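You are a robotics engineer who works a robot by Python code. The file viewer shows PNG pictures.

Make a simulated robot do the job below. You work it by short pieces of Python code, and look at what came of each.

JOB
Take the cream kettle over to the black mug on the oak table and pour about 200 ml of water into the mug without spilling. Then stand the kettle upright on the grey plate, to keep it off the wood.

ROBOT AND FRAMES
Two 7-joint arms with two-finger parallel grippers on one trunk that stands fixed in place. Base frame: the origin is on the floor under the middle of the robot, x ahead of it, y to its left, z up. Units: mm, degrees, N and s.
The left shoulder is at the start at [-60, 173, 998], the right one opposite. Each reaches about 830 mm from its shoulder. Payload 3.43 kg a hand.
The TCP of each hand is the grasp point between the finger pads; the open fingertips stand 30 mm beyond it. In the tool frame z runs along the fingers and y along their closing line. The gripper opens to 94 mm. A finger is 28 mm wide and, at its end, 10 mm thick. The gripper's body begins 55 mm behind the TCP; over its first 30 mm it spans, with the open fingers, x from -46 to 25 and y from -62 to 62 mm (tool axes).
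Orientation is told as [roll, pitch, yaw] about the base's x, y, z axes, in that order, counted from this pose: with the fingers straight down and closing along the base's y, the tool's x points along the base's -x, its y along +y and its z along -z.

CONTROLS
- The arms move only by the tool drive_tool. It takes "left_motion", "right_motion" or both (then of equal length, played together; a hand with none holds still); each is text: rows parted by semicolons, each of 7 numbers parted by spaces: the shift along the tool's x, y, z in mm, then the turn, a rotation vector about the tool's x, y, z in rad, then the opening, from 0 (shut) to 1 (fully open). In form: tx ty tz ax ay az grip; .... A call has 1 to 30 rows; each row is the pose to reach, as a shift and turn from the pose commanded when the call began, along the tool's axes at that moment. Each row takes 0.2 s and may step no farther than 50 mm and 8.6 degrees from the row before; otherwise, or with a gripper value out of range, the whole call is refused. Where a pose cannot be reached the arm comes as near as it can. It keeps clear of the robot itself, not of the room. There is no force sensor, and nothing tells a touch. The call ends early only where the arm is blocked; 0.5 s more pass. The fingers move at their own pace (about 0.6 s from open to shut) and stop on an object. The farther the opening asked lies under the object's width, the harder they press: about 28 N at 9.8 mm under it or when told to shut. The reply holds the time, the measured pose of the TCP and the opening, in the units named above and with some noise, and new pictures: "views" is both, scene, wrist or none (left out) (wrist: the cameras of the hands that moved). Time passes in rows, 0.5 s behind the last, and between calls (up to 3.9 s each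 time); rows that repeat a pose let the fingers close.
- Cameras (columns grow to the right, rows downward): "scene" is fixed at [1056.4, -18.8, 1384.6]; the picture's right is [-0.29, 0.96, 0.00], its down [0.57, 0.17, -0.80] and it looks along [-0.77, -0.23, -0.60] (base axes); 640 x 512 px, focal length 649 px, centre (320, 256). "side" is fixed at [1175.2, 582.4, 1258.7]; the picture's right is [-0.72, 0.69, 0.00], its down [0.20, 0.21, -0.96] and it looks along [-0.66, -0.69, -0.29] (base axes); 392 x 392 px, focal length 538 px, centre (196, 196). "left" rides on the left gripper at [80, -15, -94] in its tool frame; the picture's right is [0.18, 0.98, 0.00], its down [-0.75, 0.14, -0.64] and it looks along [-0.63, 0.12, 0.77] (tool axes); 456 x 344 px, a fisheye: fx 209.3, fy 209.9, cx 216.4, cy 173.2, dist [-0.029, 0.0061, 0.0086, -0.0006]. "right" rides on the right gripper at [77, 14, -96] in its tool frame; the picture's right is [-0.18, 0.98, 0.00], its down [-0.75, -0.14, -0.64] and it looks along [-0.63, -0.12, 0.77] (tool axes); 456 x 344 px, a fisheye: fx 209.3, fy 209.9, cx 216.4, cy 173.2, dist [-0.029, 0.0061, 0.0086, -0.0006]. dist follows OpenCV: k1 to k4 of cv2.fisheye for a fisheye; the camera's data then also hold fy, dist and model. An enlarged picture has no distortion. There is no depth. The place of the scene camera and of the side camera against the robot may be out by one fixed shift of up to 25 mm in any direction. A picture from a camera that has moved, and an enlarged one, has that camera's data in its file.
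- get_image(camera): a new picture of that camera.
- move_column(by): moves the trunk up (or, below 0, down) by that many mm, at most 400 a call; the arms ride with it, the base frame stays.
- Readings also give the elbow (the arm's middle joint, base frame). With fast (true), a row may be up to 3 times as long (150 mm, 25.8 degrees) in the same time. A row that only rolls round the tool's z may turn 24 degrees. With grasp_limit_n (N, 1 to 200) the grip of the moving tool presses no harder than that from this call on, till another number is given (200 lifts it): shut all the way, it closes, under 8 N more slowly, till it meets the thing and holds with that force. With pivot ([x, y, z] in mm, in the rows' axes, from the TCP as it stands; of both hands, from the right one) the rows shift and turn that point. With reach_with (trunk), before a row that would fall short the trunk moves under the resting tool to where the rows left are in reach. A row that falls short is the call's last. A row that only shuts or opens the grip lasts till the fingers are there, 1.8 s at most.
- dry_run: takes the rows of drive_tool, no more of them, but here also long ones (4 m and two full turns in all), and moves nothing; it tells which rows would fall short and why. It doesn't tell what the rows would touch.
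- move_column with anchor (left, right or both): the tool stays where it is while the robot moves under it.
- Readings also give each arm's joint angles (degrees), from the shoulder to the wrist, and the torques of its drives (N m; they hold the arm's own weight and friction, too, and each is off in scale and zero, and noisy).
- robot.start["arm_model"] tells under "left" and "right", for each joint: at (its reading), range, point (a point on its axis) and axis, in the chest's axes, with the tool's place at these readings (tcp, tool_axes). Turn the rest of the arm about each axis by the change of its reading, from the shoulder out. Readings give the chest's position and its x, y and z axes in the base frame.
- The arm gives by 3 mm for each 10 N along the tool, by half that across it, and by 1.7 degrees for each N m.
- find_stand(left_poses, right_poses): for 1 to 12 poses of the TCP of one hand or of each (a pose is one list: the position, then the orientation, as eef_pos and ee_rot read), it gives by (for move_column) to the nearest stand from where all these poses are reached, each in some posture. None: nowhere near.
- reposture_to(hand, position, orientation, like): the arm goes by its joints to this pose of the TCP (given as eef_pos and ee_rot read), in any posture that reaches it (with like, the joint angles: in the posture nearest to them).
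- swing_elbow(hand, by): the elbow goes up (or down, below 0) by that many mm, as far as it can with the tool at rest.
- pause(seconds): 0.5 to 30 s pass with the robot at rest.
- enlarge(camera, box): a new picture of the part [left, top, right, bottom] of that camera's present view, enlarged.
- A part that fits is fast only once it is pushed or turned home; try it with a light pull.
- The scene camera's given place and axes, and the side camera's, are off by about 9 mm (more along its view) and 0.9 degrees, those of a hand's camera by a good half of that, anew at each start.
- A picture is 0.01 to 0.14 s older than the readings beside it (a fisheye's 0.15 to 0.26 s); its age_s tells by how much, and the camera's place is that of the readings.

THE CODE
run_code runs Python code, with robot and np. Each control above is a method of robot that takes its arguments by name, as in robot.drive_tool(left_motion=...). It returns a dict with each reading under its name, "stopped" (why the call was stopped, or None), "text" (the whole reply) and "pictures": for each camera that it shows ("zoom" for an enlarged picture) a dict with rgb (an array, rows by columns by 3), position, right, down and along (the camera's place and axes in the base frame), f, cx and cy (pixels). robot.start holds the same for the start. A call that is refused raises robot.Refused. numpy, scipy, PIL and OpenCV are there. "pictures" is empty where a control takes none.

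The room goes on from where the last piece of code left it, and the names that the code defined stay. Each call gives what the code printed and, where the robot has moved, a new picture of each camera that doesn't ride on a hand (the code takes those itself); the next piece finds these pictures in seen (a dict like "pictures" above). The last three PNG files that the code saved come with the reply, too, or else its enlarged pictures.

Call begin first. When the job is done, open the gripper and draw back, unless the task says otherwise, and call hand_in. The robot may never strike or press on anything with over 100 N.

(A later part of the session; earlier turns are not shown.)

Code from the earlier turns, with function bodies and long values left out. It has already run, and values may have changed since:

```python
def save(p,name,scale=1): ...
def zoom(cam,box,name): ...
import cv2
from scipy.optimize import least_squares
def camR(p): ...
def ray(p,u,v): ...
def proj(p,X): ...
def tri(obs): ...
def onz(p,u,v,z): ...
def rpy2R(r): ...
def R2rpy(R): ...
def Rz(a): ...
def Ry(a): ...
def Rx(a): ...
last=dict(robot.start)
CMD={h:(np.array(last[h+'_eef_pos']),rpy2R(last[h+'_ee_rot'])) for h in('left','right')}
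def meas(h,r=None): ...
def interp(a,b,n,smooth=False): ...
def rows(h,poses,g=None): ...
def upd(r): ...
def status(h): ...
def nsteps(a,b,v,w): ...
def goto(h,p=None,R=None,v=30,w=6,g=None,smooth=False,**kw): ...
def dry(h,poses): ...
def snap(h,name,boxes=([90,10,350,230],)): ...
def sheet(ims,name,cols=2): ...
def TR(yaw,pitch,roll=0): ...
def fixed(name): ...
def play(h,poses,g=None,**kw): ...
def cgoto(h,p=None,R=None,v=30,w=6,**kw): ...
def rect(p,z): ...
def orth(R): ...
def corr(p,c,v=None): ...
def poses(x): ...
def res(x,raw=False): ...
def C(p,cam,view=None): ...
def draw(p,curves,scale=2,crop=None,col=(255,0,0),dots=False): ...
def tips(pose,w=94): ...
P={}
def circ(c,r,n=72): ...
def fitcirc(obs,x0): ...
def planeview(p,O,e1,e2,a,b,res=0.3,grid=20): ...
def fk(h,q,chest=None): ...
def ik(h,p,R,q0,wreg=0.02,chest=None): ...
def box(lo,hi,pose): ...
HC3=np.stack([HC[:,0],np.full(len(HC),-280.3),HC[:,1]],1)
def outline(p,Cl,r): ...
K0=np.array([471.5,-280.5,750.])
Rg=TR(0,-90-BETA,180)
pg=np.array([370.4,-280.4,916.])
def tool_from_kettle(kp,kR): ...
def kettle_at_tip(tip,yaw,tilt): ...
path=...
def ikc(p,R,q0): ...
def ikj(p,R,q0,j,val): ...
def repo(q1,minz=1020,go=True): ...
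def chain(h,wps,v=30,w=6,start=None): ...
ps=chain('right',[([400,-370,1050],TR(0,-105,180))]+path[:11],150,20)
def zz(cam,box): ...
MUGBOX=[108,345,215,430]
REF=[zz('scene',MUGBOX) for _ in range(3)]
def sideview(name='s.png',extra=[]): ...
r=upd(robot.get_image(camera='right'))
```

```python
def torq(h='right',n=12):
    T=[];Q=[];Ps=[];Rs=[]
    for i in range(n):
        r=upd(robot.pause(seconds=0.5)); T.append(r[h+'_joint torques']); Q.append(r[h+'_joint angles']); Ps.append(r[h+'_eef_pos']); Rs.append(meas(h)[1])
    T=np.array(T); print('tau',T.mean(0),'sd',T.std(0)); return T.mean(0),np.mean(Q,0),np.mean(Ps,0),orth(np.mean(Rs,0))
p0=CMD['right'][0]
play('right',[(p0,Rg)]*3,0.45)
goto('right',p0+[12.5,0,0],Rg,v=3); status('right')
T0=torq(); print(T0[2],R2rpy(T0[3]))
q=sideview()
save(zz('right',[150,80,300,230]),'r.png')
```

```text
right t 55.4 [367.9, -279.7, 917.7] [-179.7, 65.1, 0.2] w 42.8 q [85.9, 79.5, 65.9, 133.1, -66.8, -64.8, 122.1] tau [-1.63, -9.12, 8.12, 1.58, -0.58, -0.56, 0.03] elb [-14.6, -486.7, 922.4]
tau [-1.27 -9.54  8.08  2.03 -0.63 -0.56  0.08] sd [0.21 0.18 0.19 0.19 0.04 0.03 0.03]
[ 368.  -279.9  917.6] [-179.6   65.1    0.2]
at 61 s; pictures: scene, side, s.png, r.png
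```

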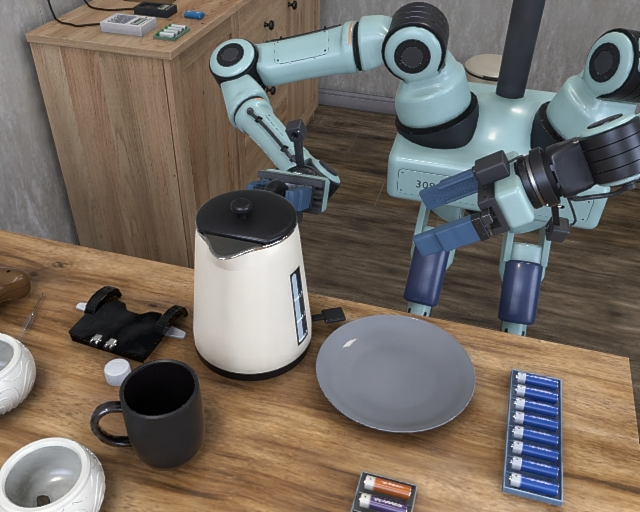

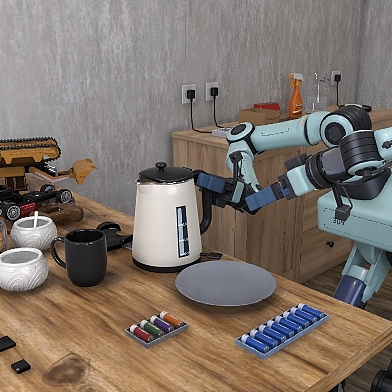

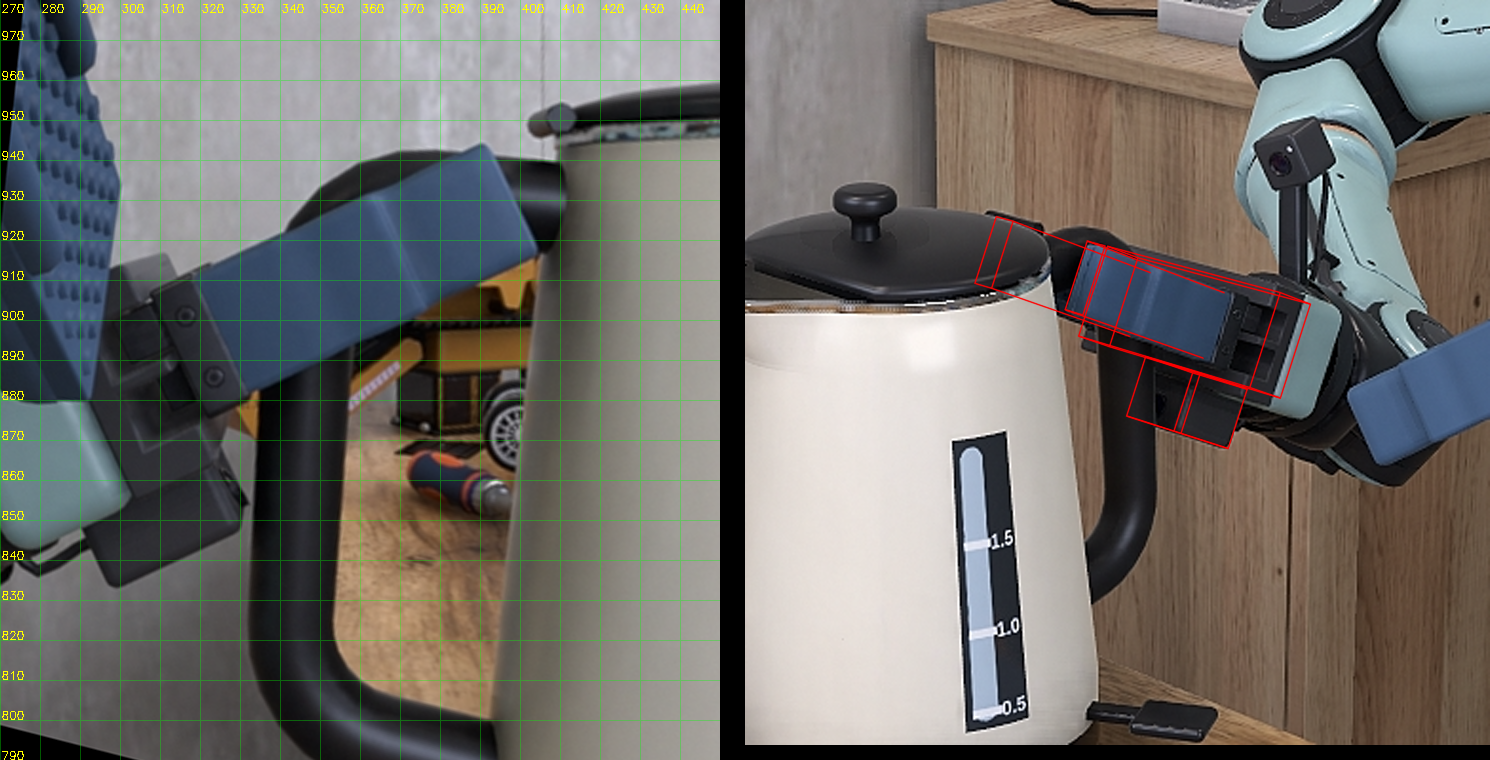

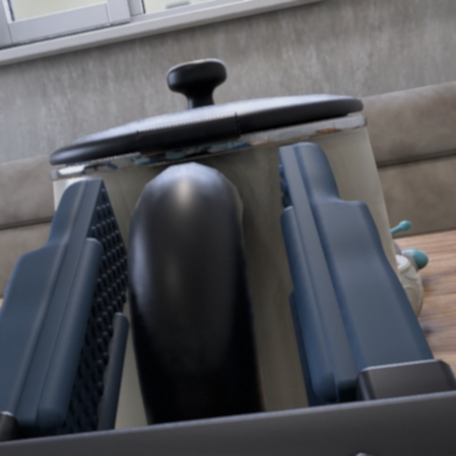

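```python
p0=CMD['right'][0]+[0.5,-0.3,2]
goto('right',p0,Rg,v=2)
play('right',[(p0,Rg)]*10,[0.38,0.32,0.27,0.23,0.19,0.14,0.08,0,0,0]); status('right')
T1=torq(); print(T1[2],R2rpy(T1[3]))
GRASP=(T1[2].copy(),T1[3].copy())
q=sideview()
RG0=zz('right',[150,80,300,230]); save(RG0,'r.png')
```

```text
right t 64.6 [367.5, -282.8, 918.5] [-179.8, 65.0, 0.1] w 27.8 q [86.0, 79.2, 66.2, 133.3, -66.5, -64.7, 122.1] tau [-0.35, -9.85, 8.39, 0.95, -0.37, -0.95, 0.12] elb [-13.7, -487.8, 924.1]
tau [-0.24 -9.86  8.45  1.01 -0.39 -0.96  0.1 ] sd [0.19 0.13 0.22 0.2  0.03 0.03 0.02]
[ 367.5  -282.85  918.5 ] [-179.8   65.     0.1]
at 71 s; pictures: scene, side, s.png, r.png
```

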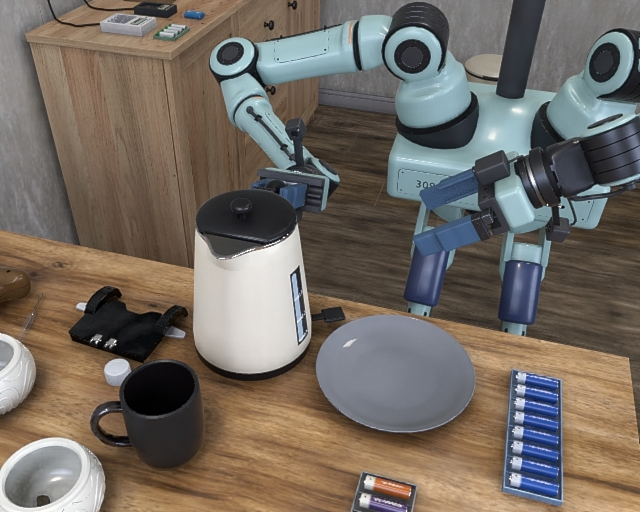

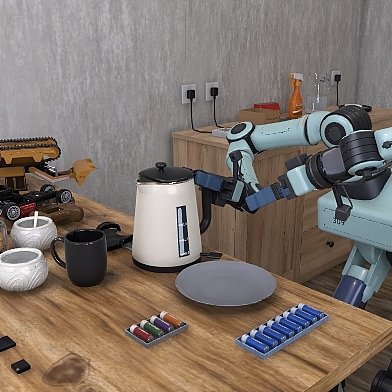

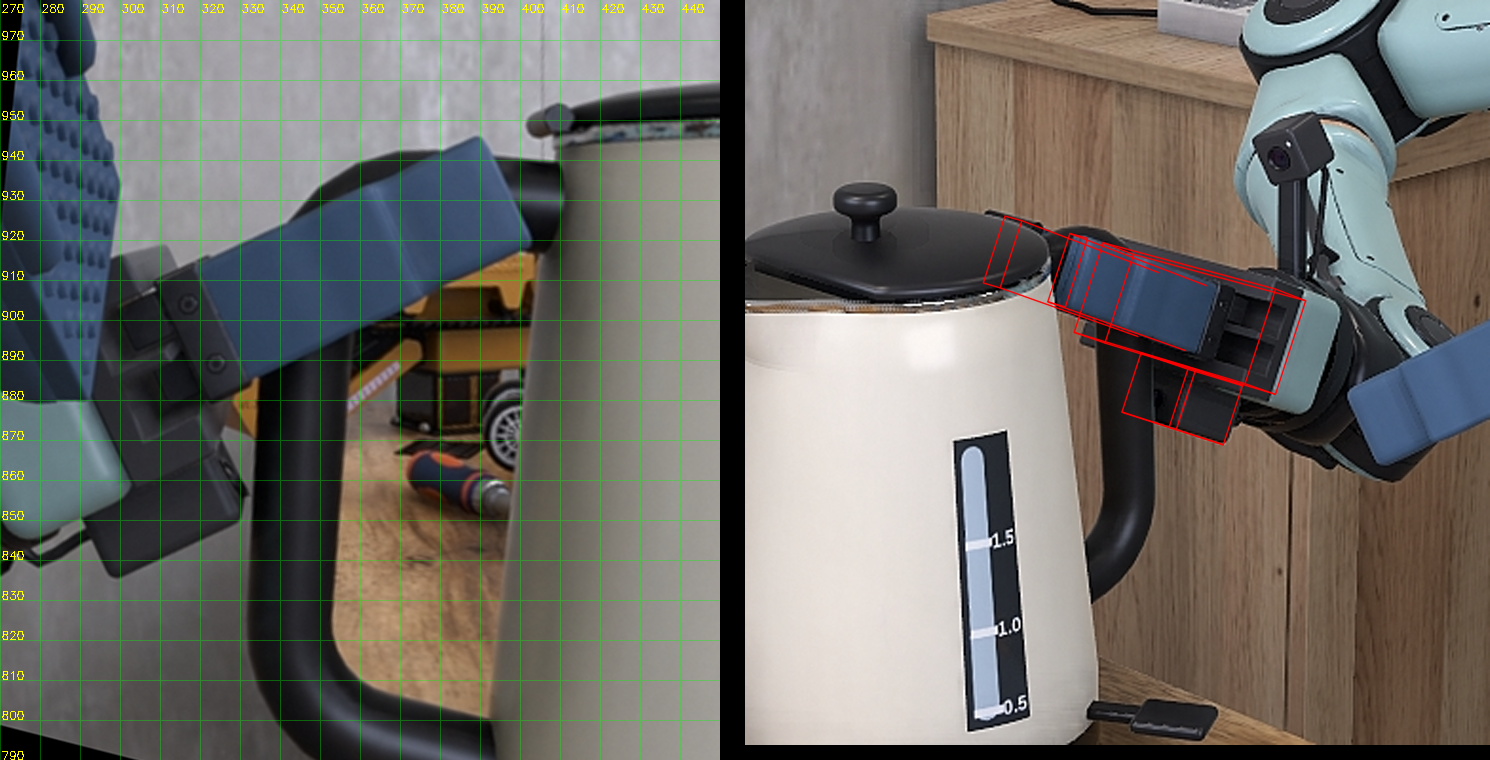

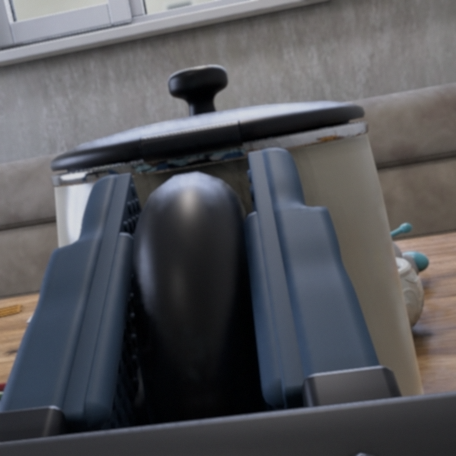

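```python
KB=zz('side',[120,150,240,285])
p0=CMD['right'][0]
goto('right',p0+[0,0,18],Rg,v=1.5); status('right')
T2=torq(n=6); print(T2[2],R2rpy(T2[3]))
q=sideview()
RG1=zz('right',[150,80,300,230]); K1=zz('side',[120,150,240,285]); sheet([RG0,RG1,KB,K1],'r.png')
```

```text
right t 73.5 [367.6, -282.9, 933.6] [-180.0, 66.7, 0.2] w 27.6 q [86.5, 75.6, 68.5, 136.0, -61.0, -64.8, 121.0] tau [-3.05, -11.03, 15.06, 3.15, -3.41, -2.25, 0.13] elb [-17.6, -493.0, 946.2]
tau [ -3.26 -11.44  14.42   3.04  -3.1   -2.19   0.07] sd [0.12 0.15 0.1  0.16 0.05 0.04 0.01]
[ 367.5  -283.13  933.5 ] [-179.7   66.7    0.3]
at 77 s; pictures: scene, side, s.png, r.png
```

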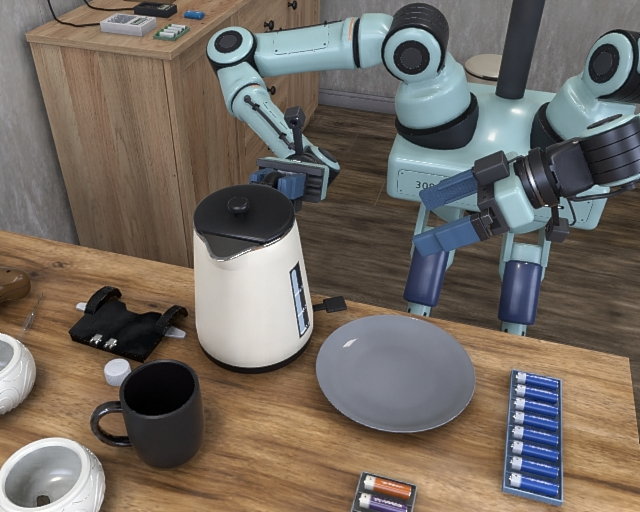

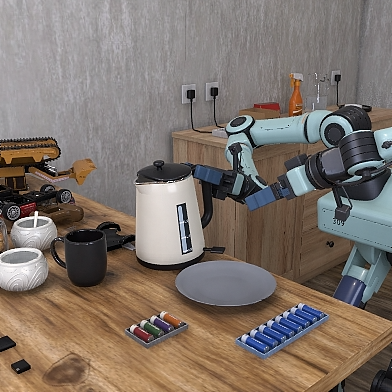

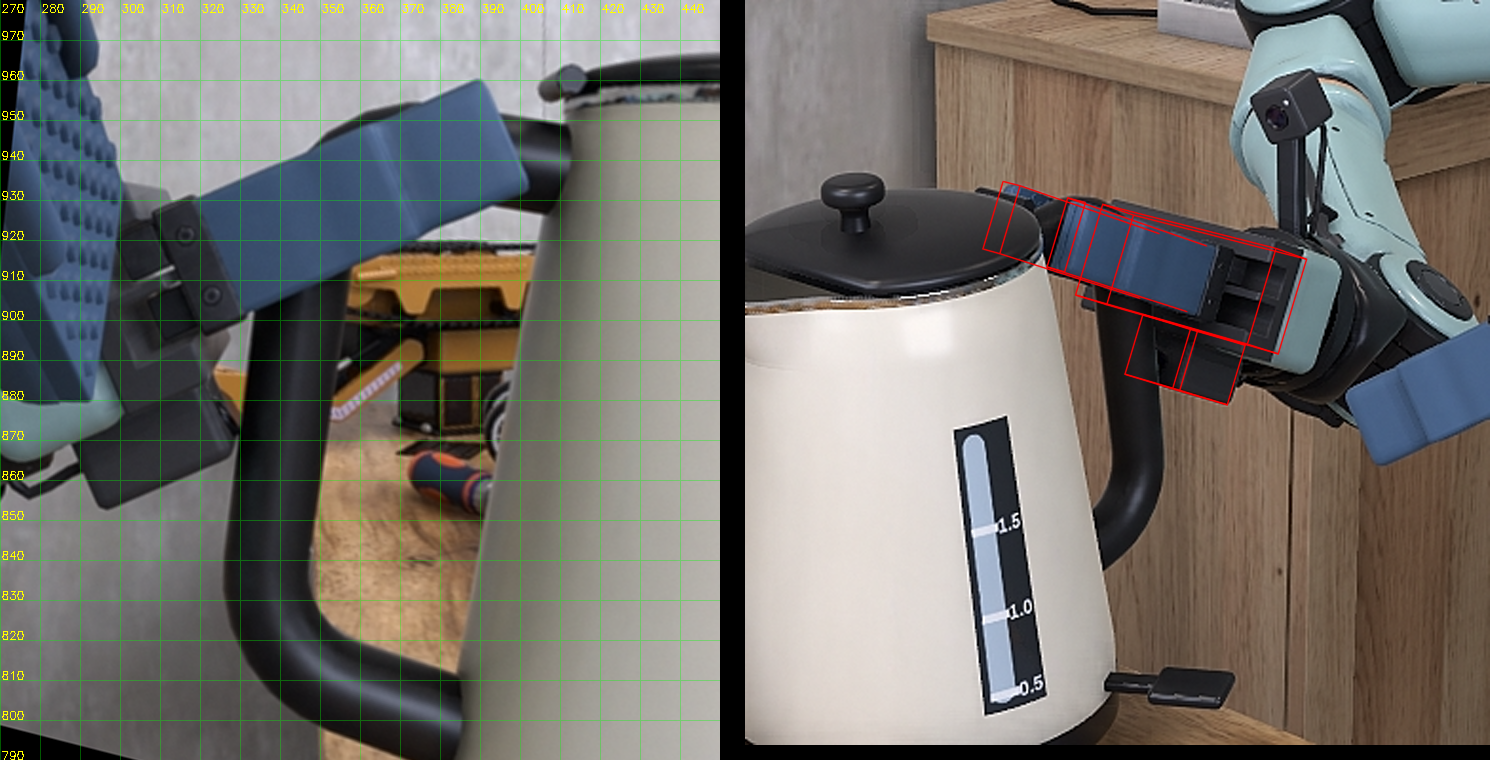

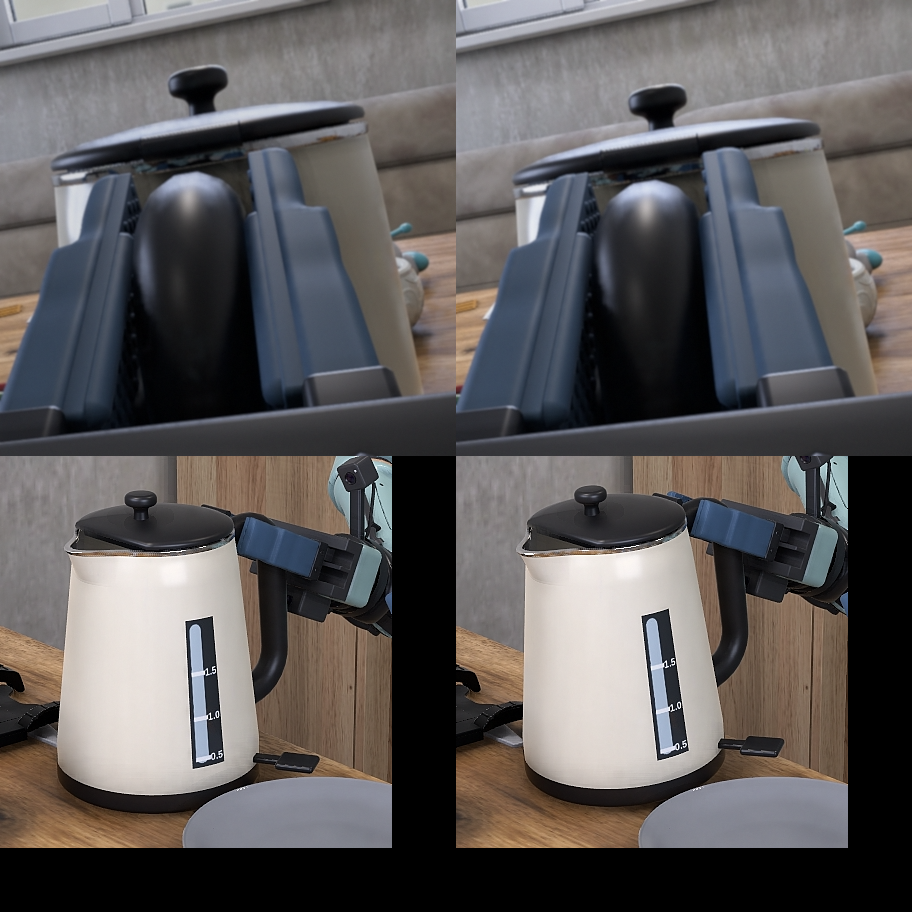

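```python
p0=CMD['right'][0]
goto('right',p0+[0,0,15],Ry(-2)@Rg,v=1.5); status('right')
T3=torq(n=6); print(T3[2],R2rpy(T3[3]))
q=sideview()
RG2=zz('right',[150,80,300,230]); K2=zz('side',[120,150,240,285]); sheet([RG1,RG2,K1,K2],'r.png')
```

```text
right t 79.3 [368.2, -282.6, 949.1] [179.6, 63.6, -0.3] w 27.2 q [86.2, 75.7, 70.0, 135.5, -62.7, -65.2, 121.5] tau [-3.63, -11.32, 15.27, 3.19, -3.5, -2.49, 0.11] elb [-14.0, -488.0, 943.9]
tau [ -3.86 -11.59  15.9    3.46  -3.63  -2.59   0.12] sd [0.13 0.24 0.07 0.12 0.05 0.02 0.03]
[ 368.6  -281.82  948.17] [-180.     63.33    0.  ]
at 82 s; pictures: scene, side, s.png, r.png
```

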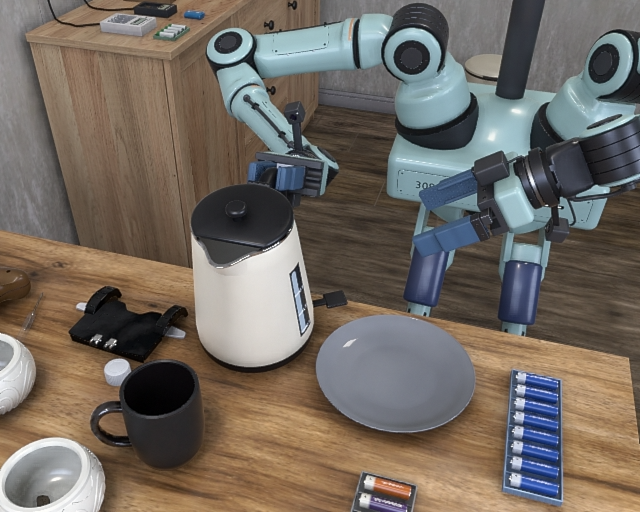

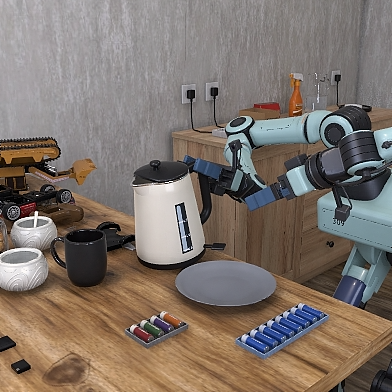

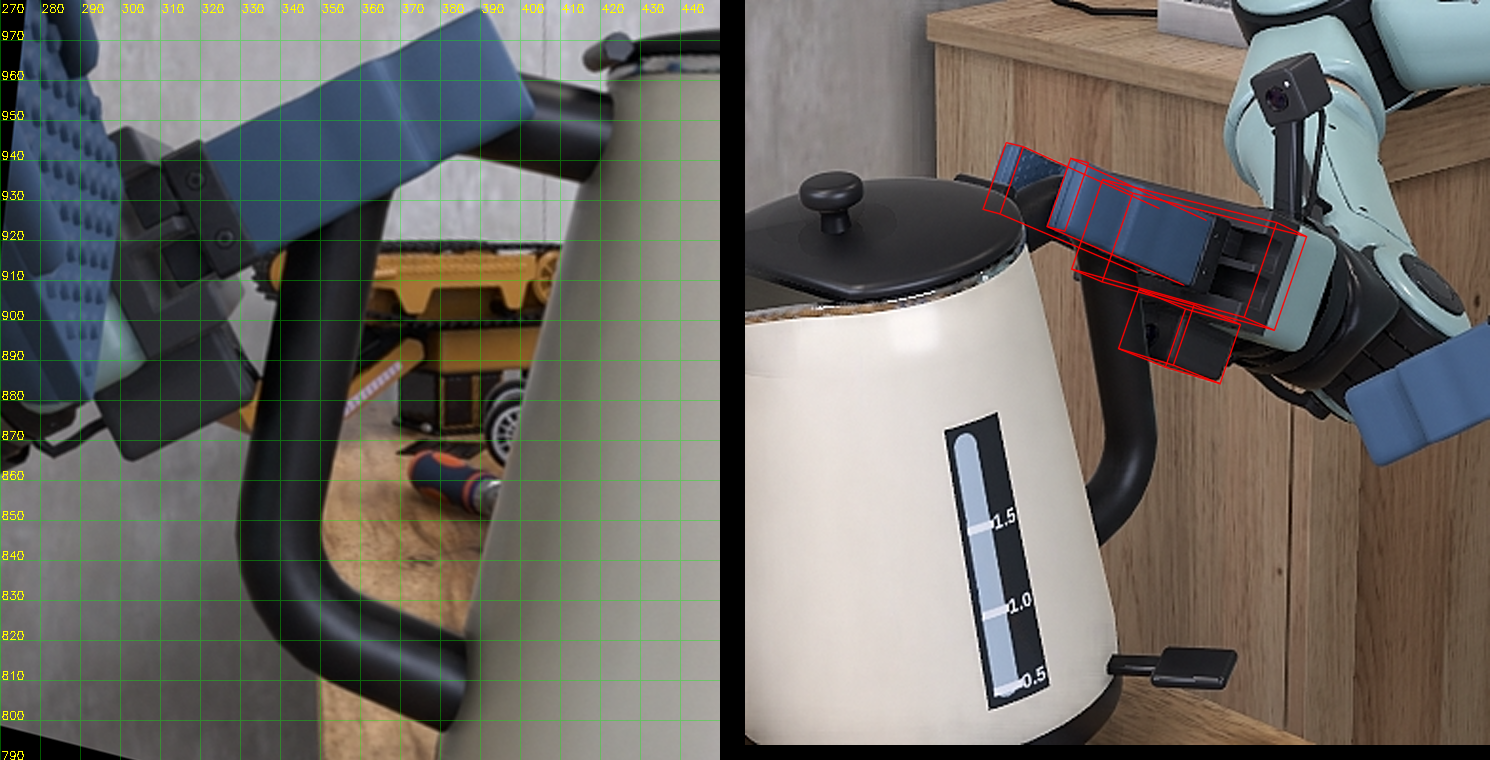

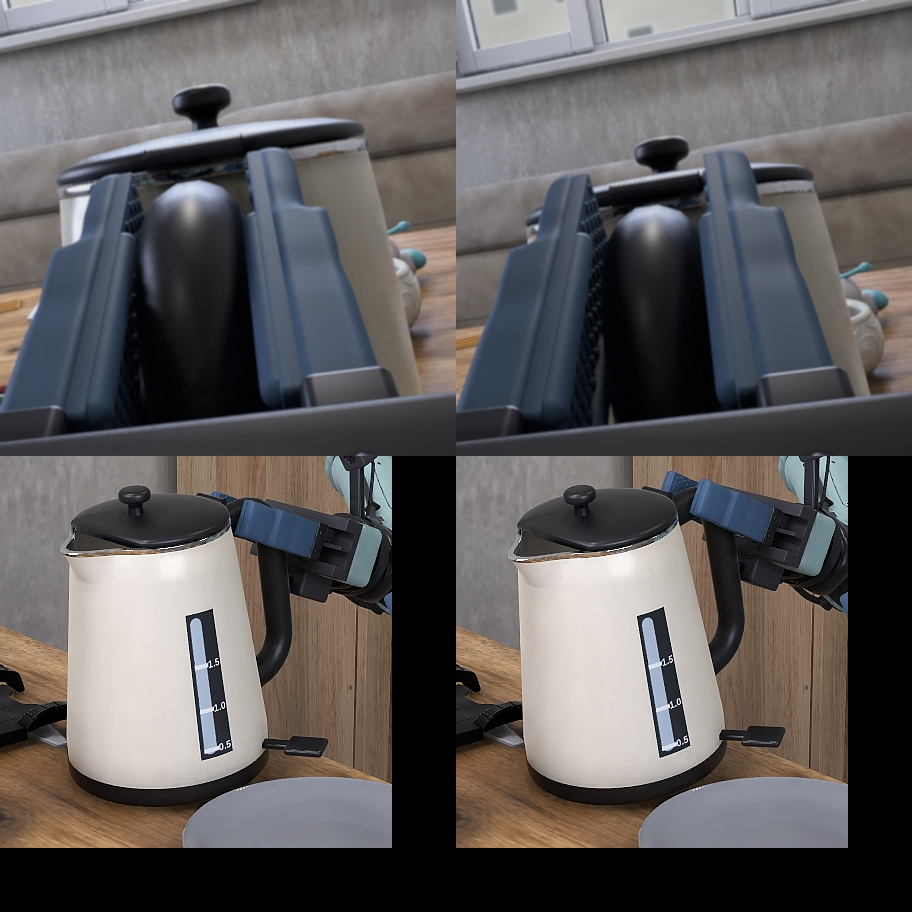

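```python
def jac(q,pt):
    _,_,pts,ax=fk('right',q); return np.concatenate([np.cross(ax,(pt-pts)/1000),ax],1)
sig=np.array([.5,.6,.6,.5,.15,.12,.08])
for T in(T2,T3):
    J=jac(T[1],T[2]); d=T[0]-T0[0]
    A=J[:,[0,2,4]]/sig[:,None]; w=np.linalg.lstsq(A,d/sig,rcond=None)[0]; print('Fx,Fz,My held by arm',w,'res',d-J[:,[0,2,4]]@w)
a=zz('left',[170,10,310,110]); b=zz('scene',[180,300,350,400]); c=zz('side',[125,225,225,290])
sheet([a,b,c],'s.png',3)
```

```text
Fx,Fz,My held by arm [ 2.47 11.85 -1.13] res [ 0.26 -0.23  0.1  -0.15  0.   -0.   -0.01]
Fx,Fz,My held by arm [ 2.58 14.74 -1.4 ] res [ 0.14  0.06  0.13 -0.07 -0.01  0.01  0.03]
at 82 s; pictures: s.png
```

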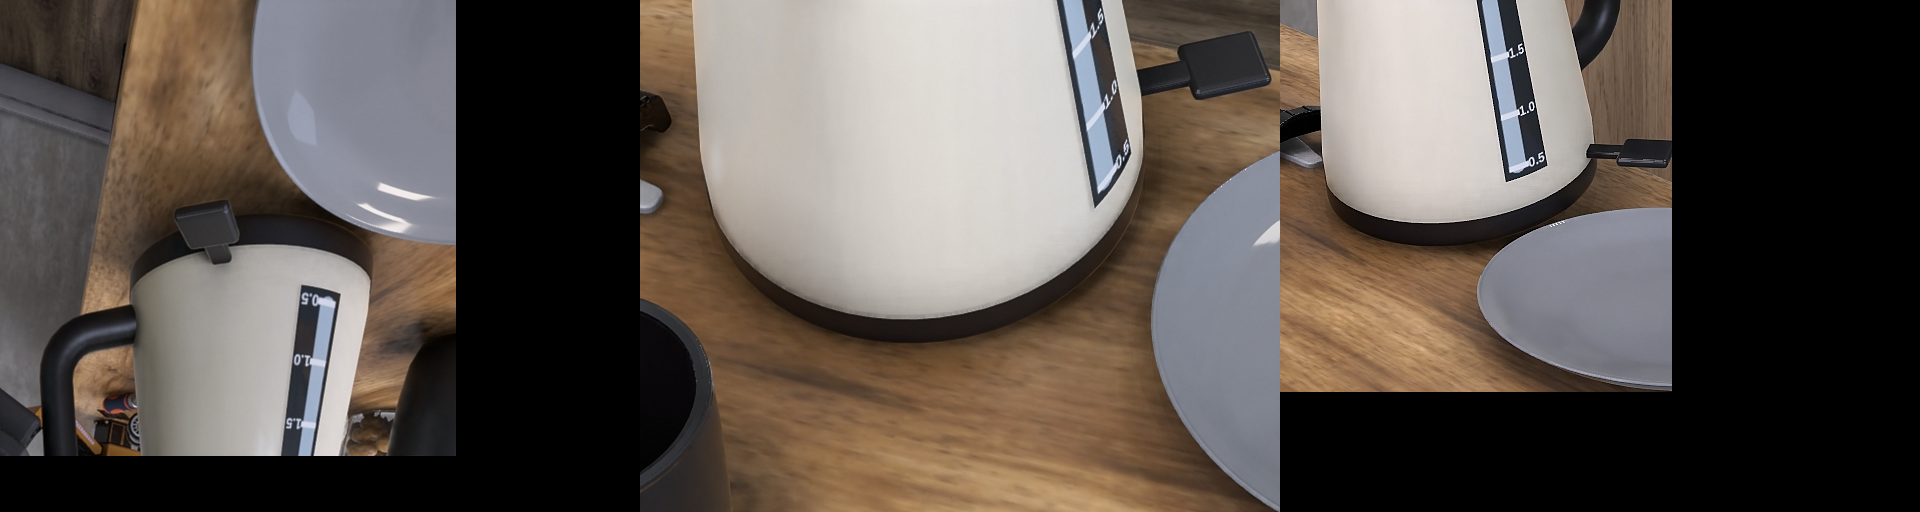

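```python
def about(pose,piv,R,shift=(0,0,0)):
    piv=np.array(piv,float); return piv+R@(pose[0]-piv)+np.array(shift,float),R@pose[1]
c0=CMD['right']
ps=chain('right',[(c0[0]+[10,0,2],c0[1]),(c0[0]+[10,0,-2.5],c0[1])],2,1)
c1=ps[-1]
ps+=[about(c1,[545,-281,750],Ry(-a)) for a in np.linspace(0.5,7.5,15)]
play('right',ps); status('right')
T4=torq(n=4); J=jac(T4[1],T4[2]); print(np.linalg.lstsq(J[:,[0,2,4]]/sig[:,None],(T4[0]-T0[0])/sig,rcond=None)[0])
q=sideview()
a=zz('left',[170,10,310,110]); K3=zz('side',[120,150,240,285]); sheet([a,K3],'r.png')
```

```text
right t 87.5 [354.0, -282.5, 923.8] [-179.5, 55.2, 0.4] w 27.2 q [85.3, 82.7, 64.4, 129.7, -79.3, -69.4, 127.1] tau [-3.33, -11.81, 13.72, 4.83, -2.83, -2.18, 0.16] elb [-15.5, -481.9, 904.4]
tau [ -3.51 -11.49  13.58   4.42  -2.73  -2.09   0.12] sd [0.18 0.28 0.12 0.14 0.05 0.04 0.03]
[ 0.62 13.17 -0.51]
at 90 s; pictures: scene, side, s.png, r.png
```

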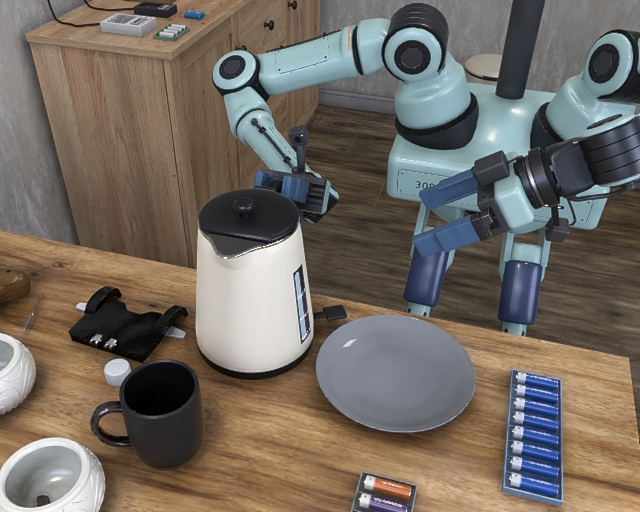

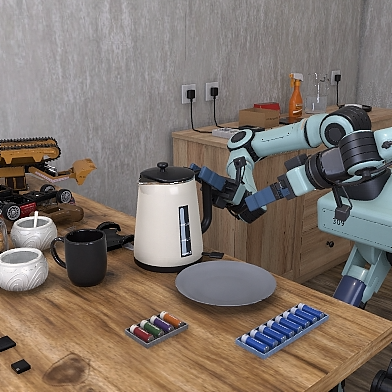

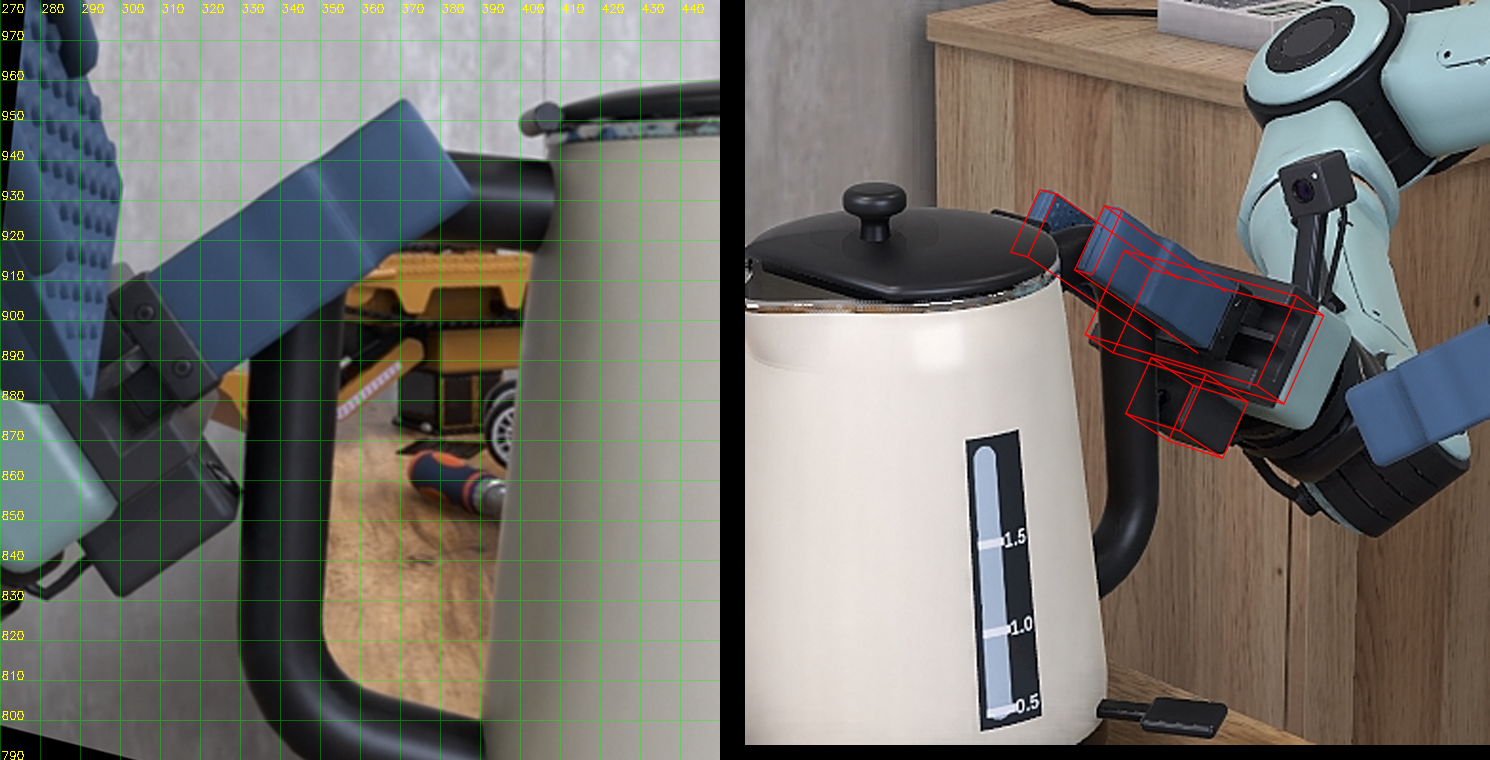

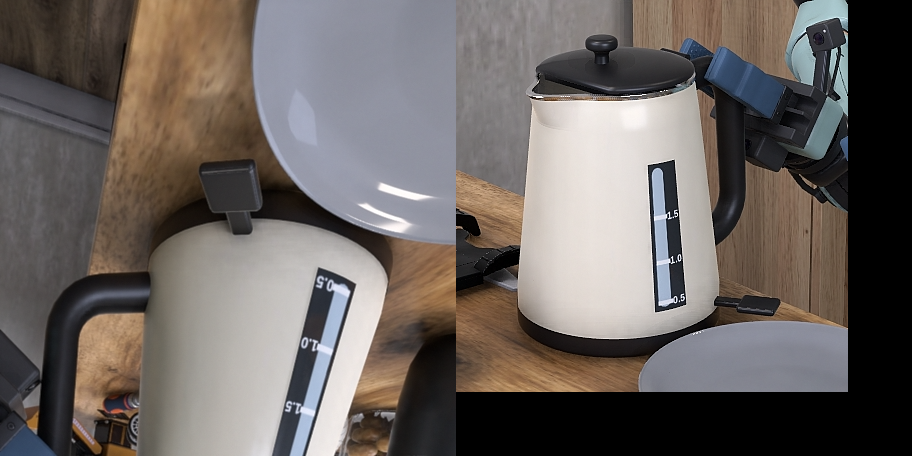

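```python
c0=CMD['right']
goto('right',c0[0]+[0,0,-1.5],v=0.75)
c0=CMD['right']
play('right',[c0]*6,[0.15,0.25,0.3,0.36,0.45,0.55]); status('right')
goto('right',c0[0]+[-12,0,0],v=4); status('right')
pl=meas('left'); a=zz('left',[255,115,345,215])
sheet([planeview(a,pl[0]+pl[1]@[0,47,0],pl[1][:,2],pl[1][:,0],(-50,40),(-25,25),0.1,5),a['rgb']],'s2.png')
A=zz('scene',[160,160,380,400]); Bq=zz('side',[110,140,250,290]); Cq=zz('left',[140,20,300,195])
sheet([A,Bq,Cq],'s.png',3)
```

```text
right t 92.2 [353.3, -280.6, 923.0] [-179.9, 55.3, 0.0] w 51.1 q [85.4, 82.7, 64.1, 129.8, -79.3, -69.4, 127.0] tau [-1.29, -9.45, 8.1, 2.5, -0.5, -0.49, 0.1] elb [-17.2, -481.0, 901.9]
right t 93.2 [342.6, -281.6, 922.5] [-179.9, 55.3, 0.0] w 51.1 q [87.2, 82.4, 63.3, 131.8, -80.2, -69.9, 126.6] tau [-0.65, -9.19, 7.58, 3.06, -0.6, -0.66, 0.02] elb [-26.7, -480.9, 903.1]
at 93 s; pictures: scene, side, s2.png, s.png
```

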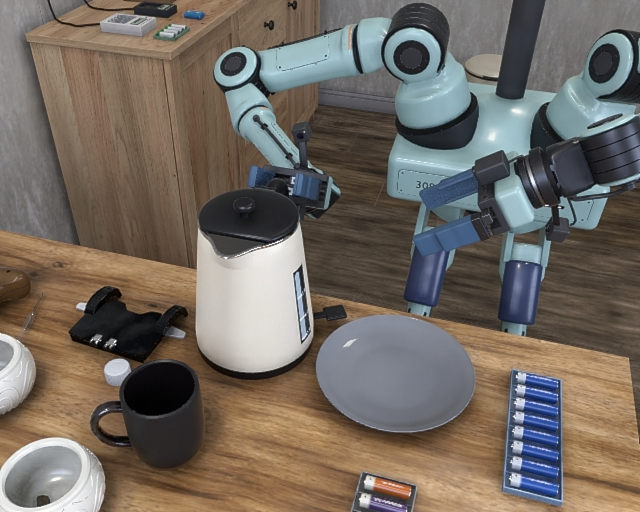

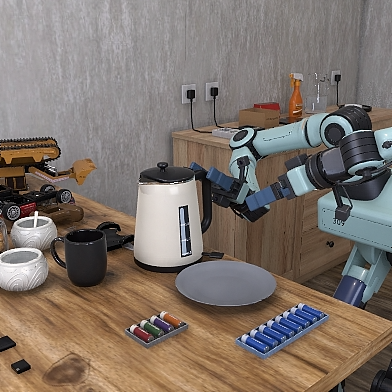

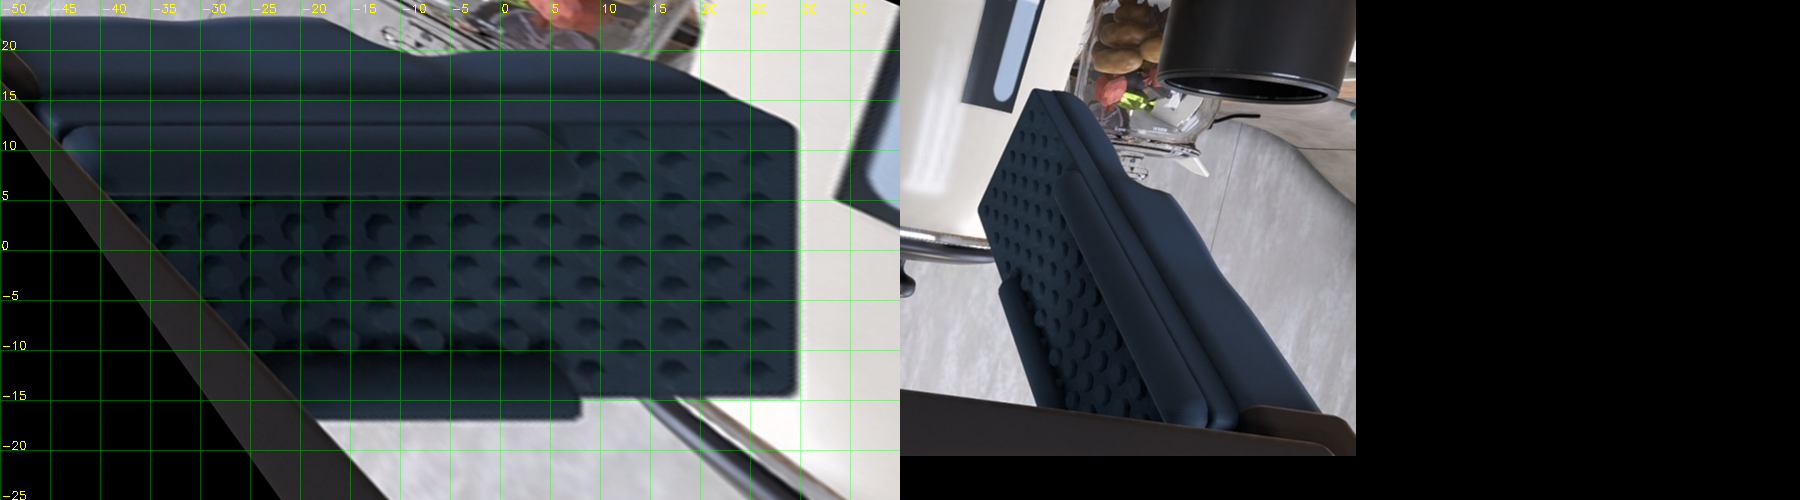

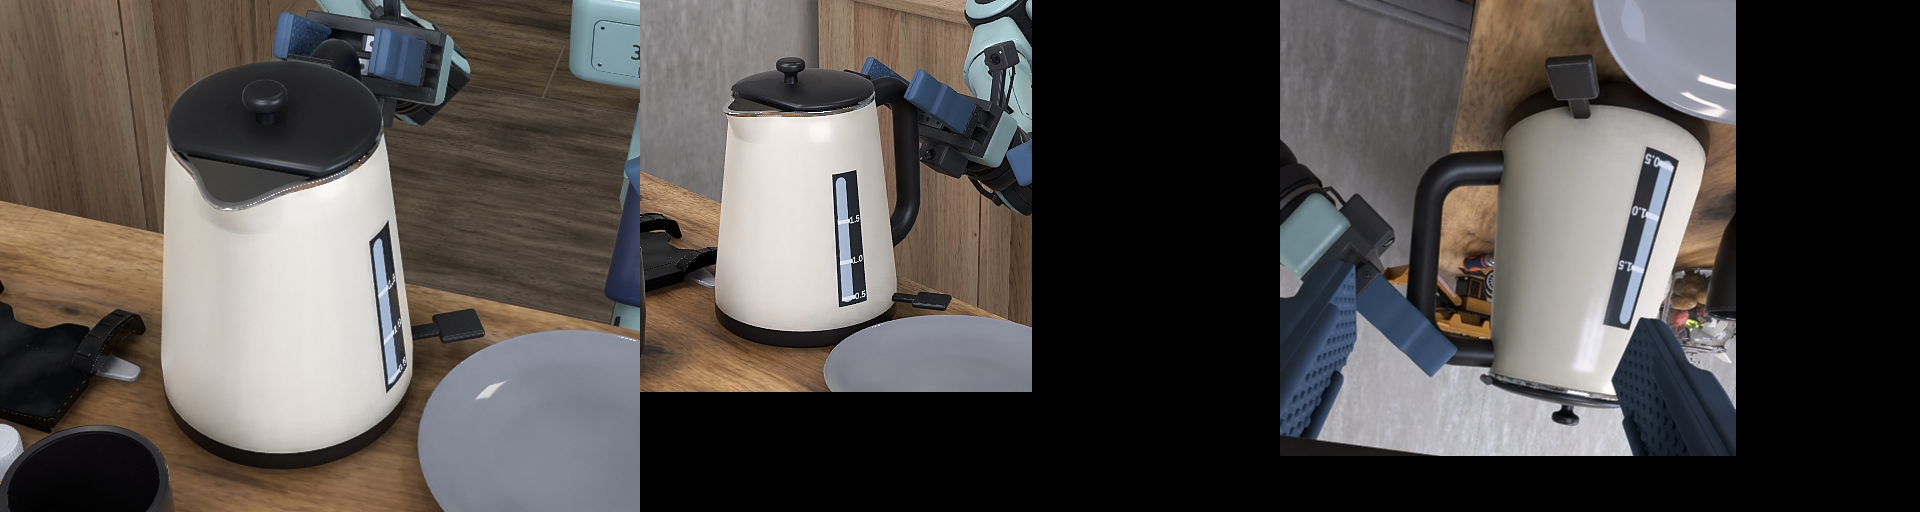

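```python
KP0={k:tri(o)[0]-K0 for k,o in {'knob':[(P['sc_k'],259,93),(P['si_k'],146,61)],'spout':[(P['sc_k'],213,210),(P['si_k'],80,113)],'paddle':[(P['sc_g'],441,302),(P['si_g'],307,335)]}.items()}
print(KP0)
ob={'knob':[(A,264,91),(Bq,150,61)],'spout':[(A,222,208),(Bq,86,113)],'paddle':[(A,458,324),(Bq,292,300)]}
def f(x): return np.concatenate([proj(p,np.array([x[0],x[1],750])+Rz(x[2])@KP0[k])[0]-[u,v] for k,o in ob.items() for p,u,v in o])
s=least_squares(f,[470,-280,0]); print(s.x,s.fun)
K1p=np.array([s.x[0],s.x[1],750]); K1R=Rz(s.x[2])
HK=HC3-K0
Hn=HK@K1R.T+K1p; print(Hn[[4,5]])
rq=zz('right',[150,80,300,230])
sheet([draw(Cq,outline(Cq,Hn,10.7),2),draw(rq,outline(rq,Hn,10.7),2)],'s.png')
```

```text
{'knob': array([ 11.15,   0.19, 224.89]), 'spout': array([ 78.44,  -0.04, 194.79]), 'paddle': array([-57.06,  96.36,  24.62])}
[ 468.63 -278.72    1.28] [ 0.6  -0.17  0.32 -0.13 -0.93  1.21  0.31 -0.43  0.62 -0.46 -0.47 -1.38]
[[ 341.16 -281.37  823.  ]
 [ 346.16 -281.26  904.  ]]
at 93 s; pictures: s.png
```

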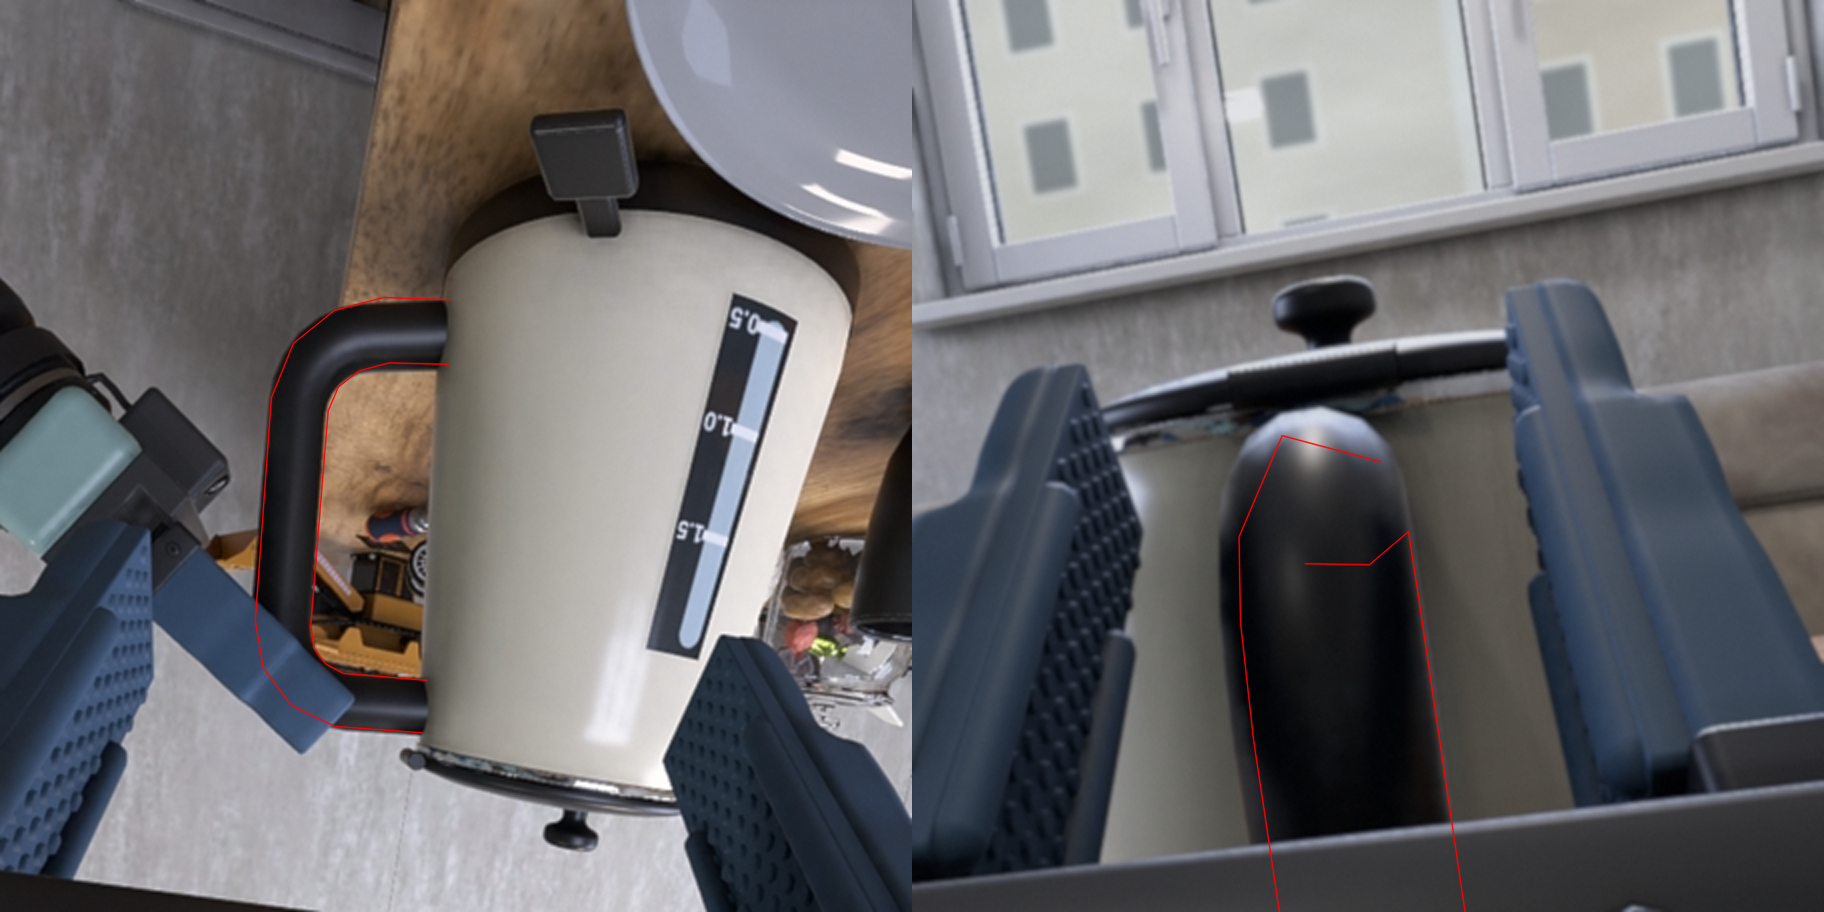

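```python
BETA=32; Rg=TR(1.3,-90-BETA,180); pg=np.array([358.0,-281.2,883.])
ps=chain('right',[(pg+[-14,0,0],Rg)],6,2)+interp((pg+[-14,0,0],Rg),(pg+[-1,0,0],Rg),5)
print(dry('right',ps))
play('right',ps,0.45); status('right')
def sideview(name='s.png'):
    q=zz('left',[140,45,280,185]); pr=meas('right')
    a=planeview(q,[0,-281,0],[1,0,0],[0,0,1],(270,450),(770,960),0.25,10)
    sheet([a,cv2.resize(zz('right',[150,60,300,210])['rgb'],None,fx=1.6,fy=1.6)],name); return q
q=sideview()
```

```text
every row is in reach
right t 96.1 [355.6, -282.2, 883.5] [179.9, 57.9, 1.4] w 42.3 q [85.0, 84.4, 59.6, 125.5, -83.2, -69.0, 131.1] tau [-1.7, -9.63, 8.37, 1.75, -0.45, -0.65, 0.04] elb [-18.8, -476.7, 892.3]
at 96 s; pictures: scene, side, s.png
```

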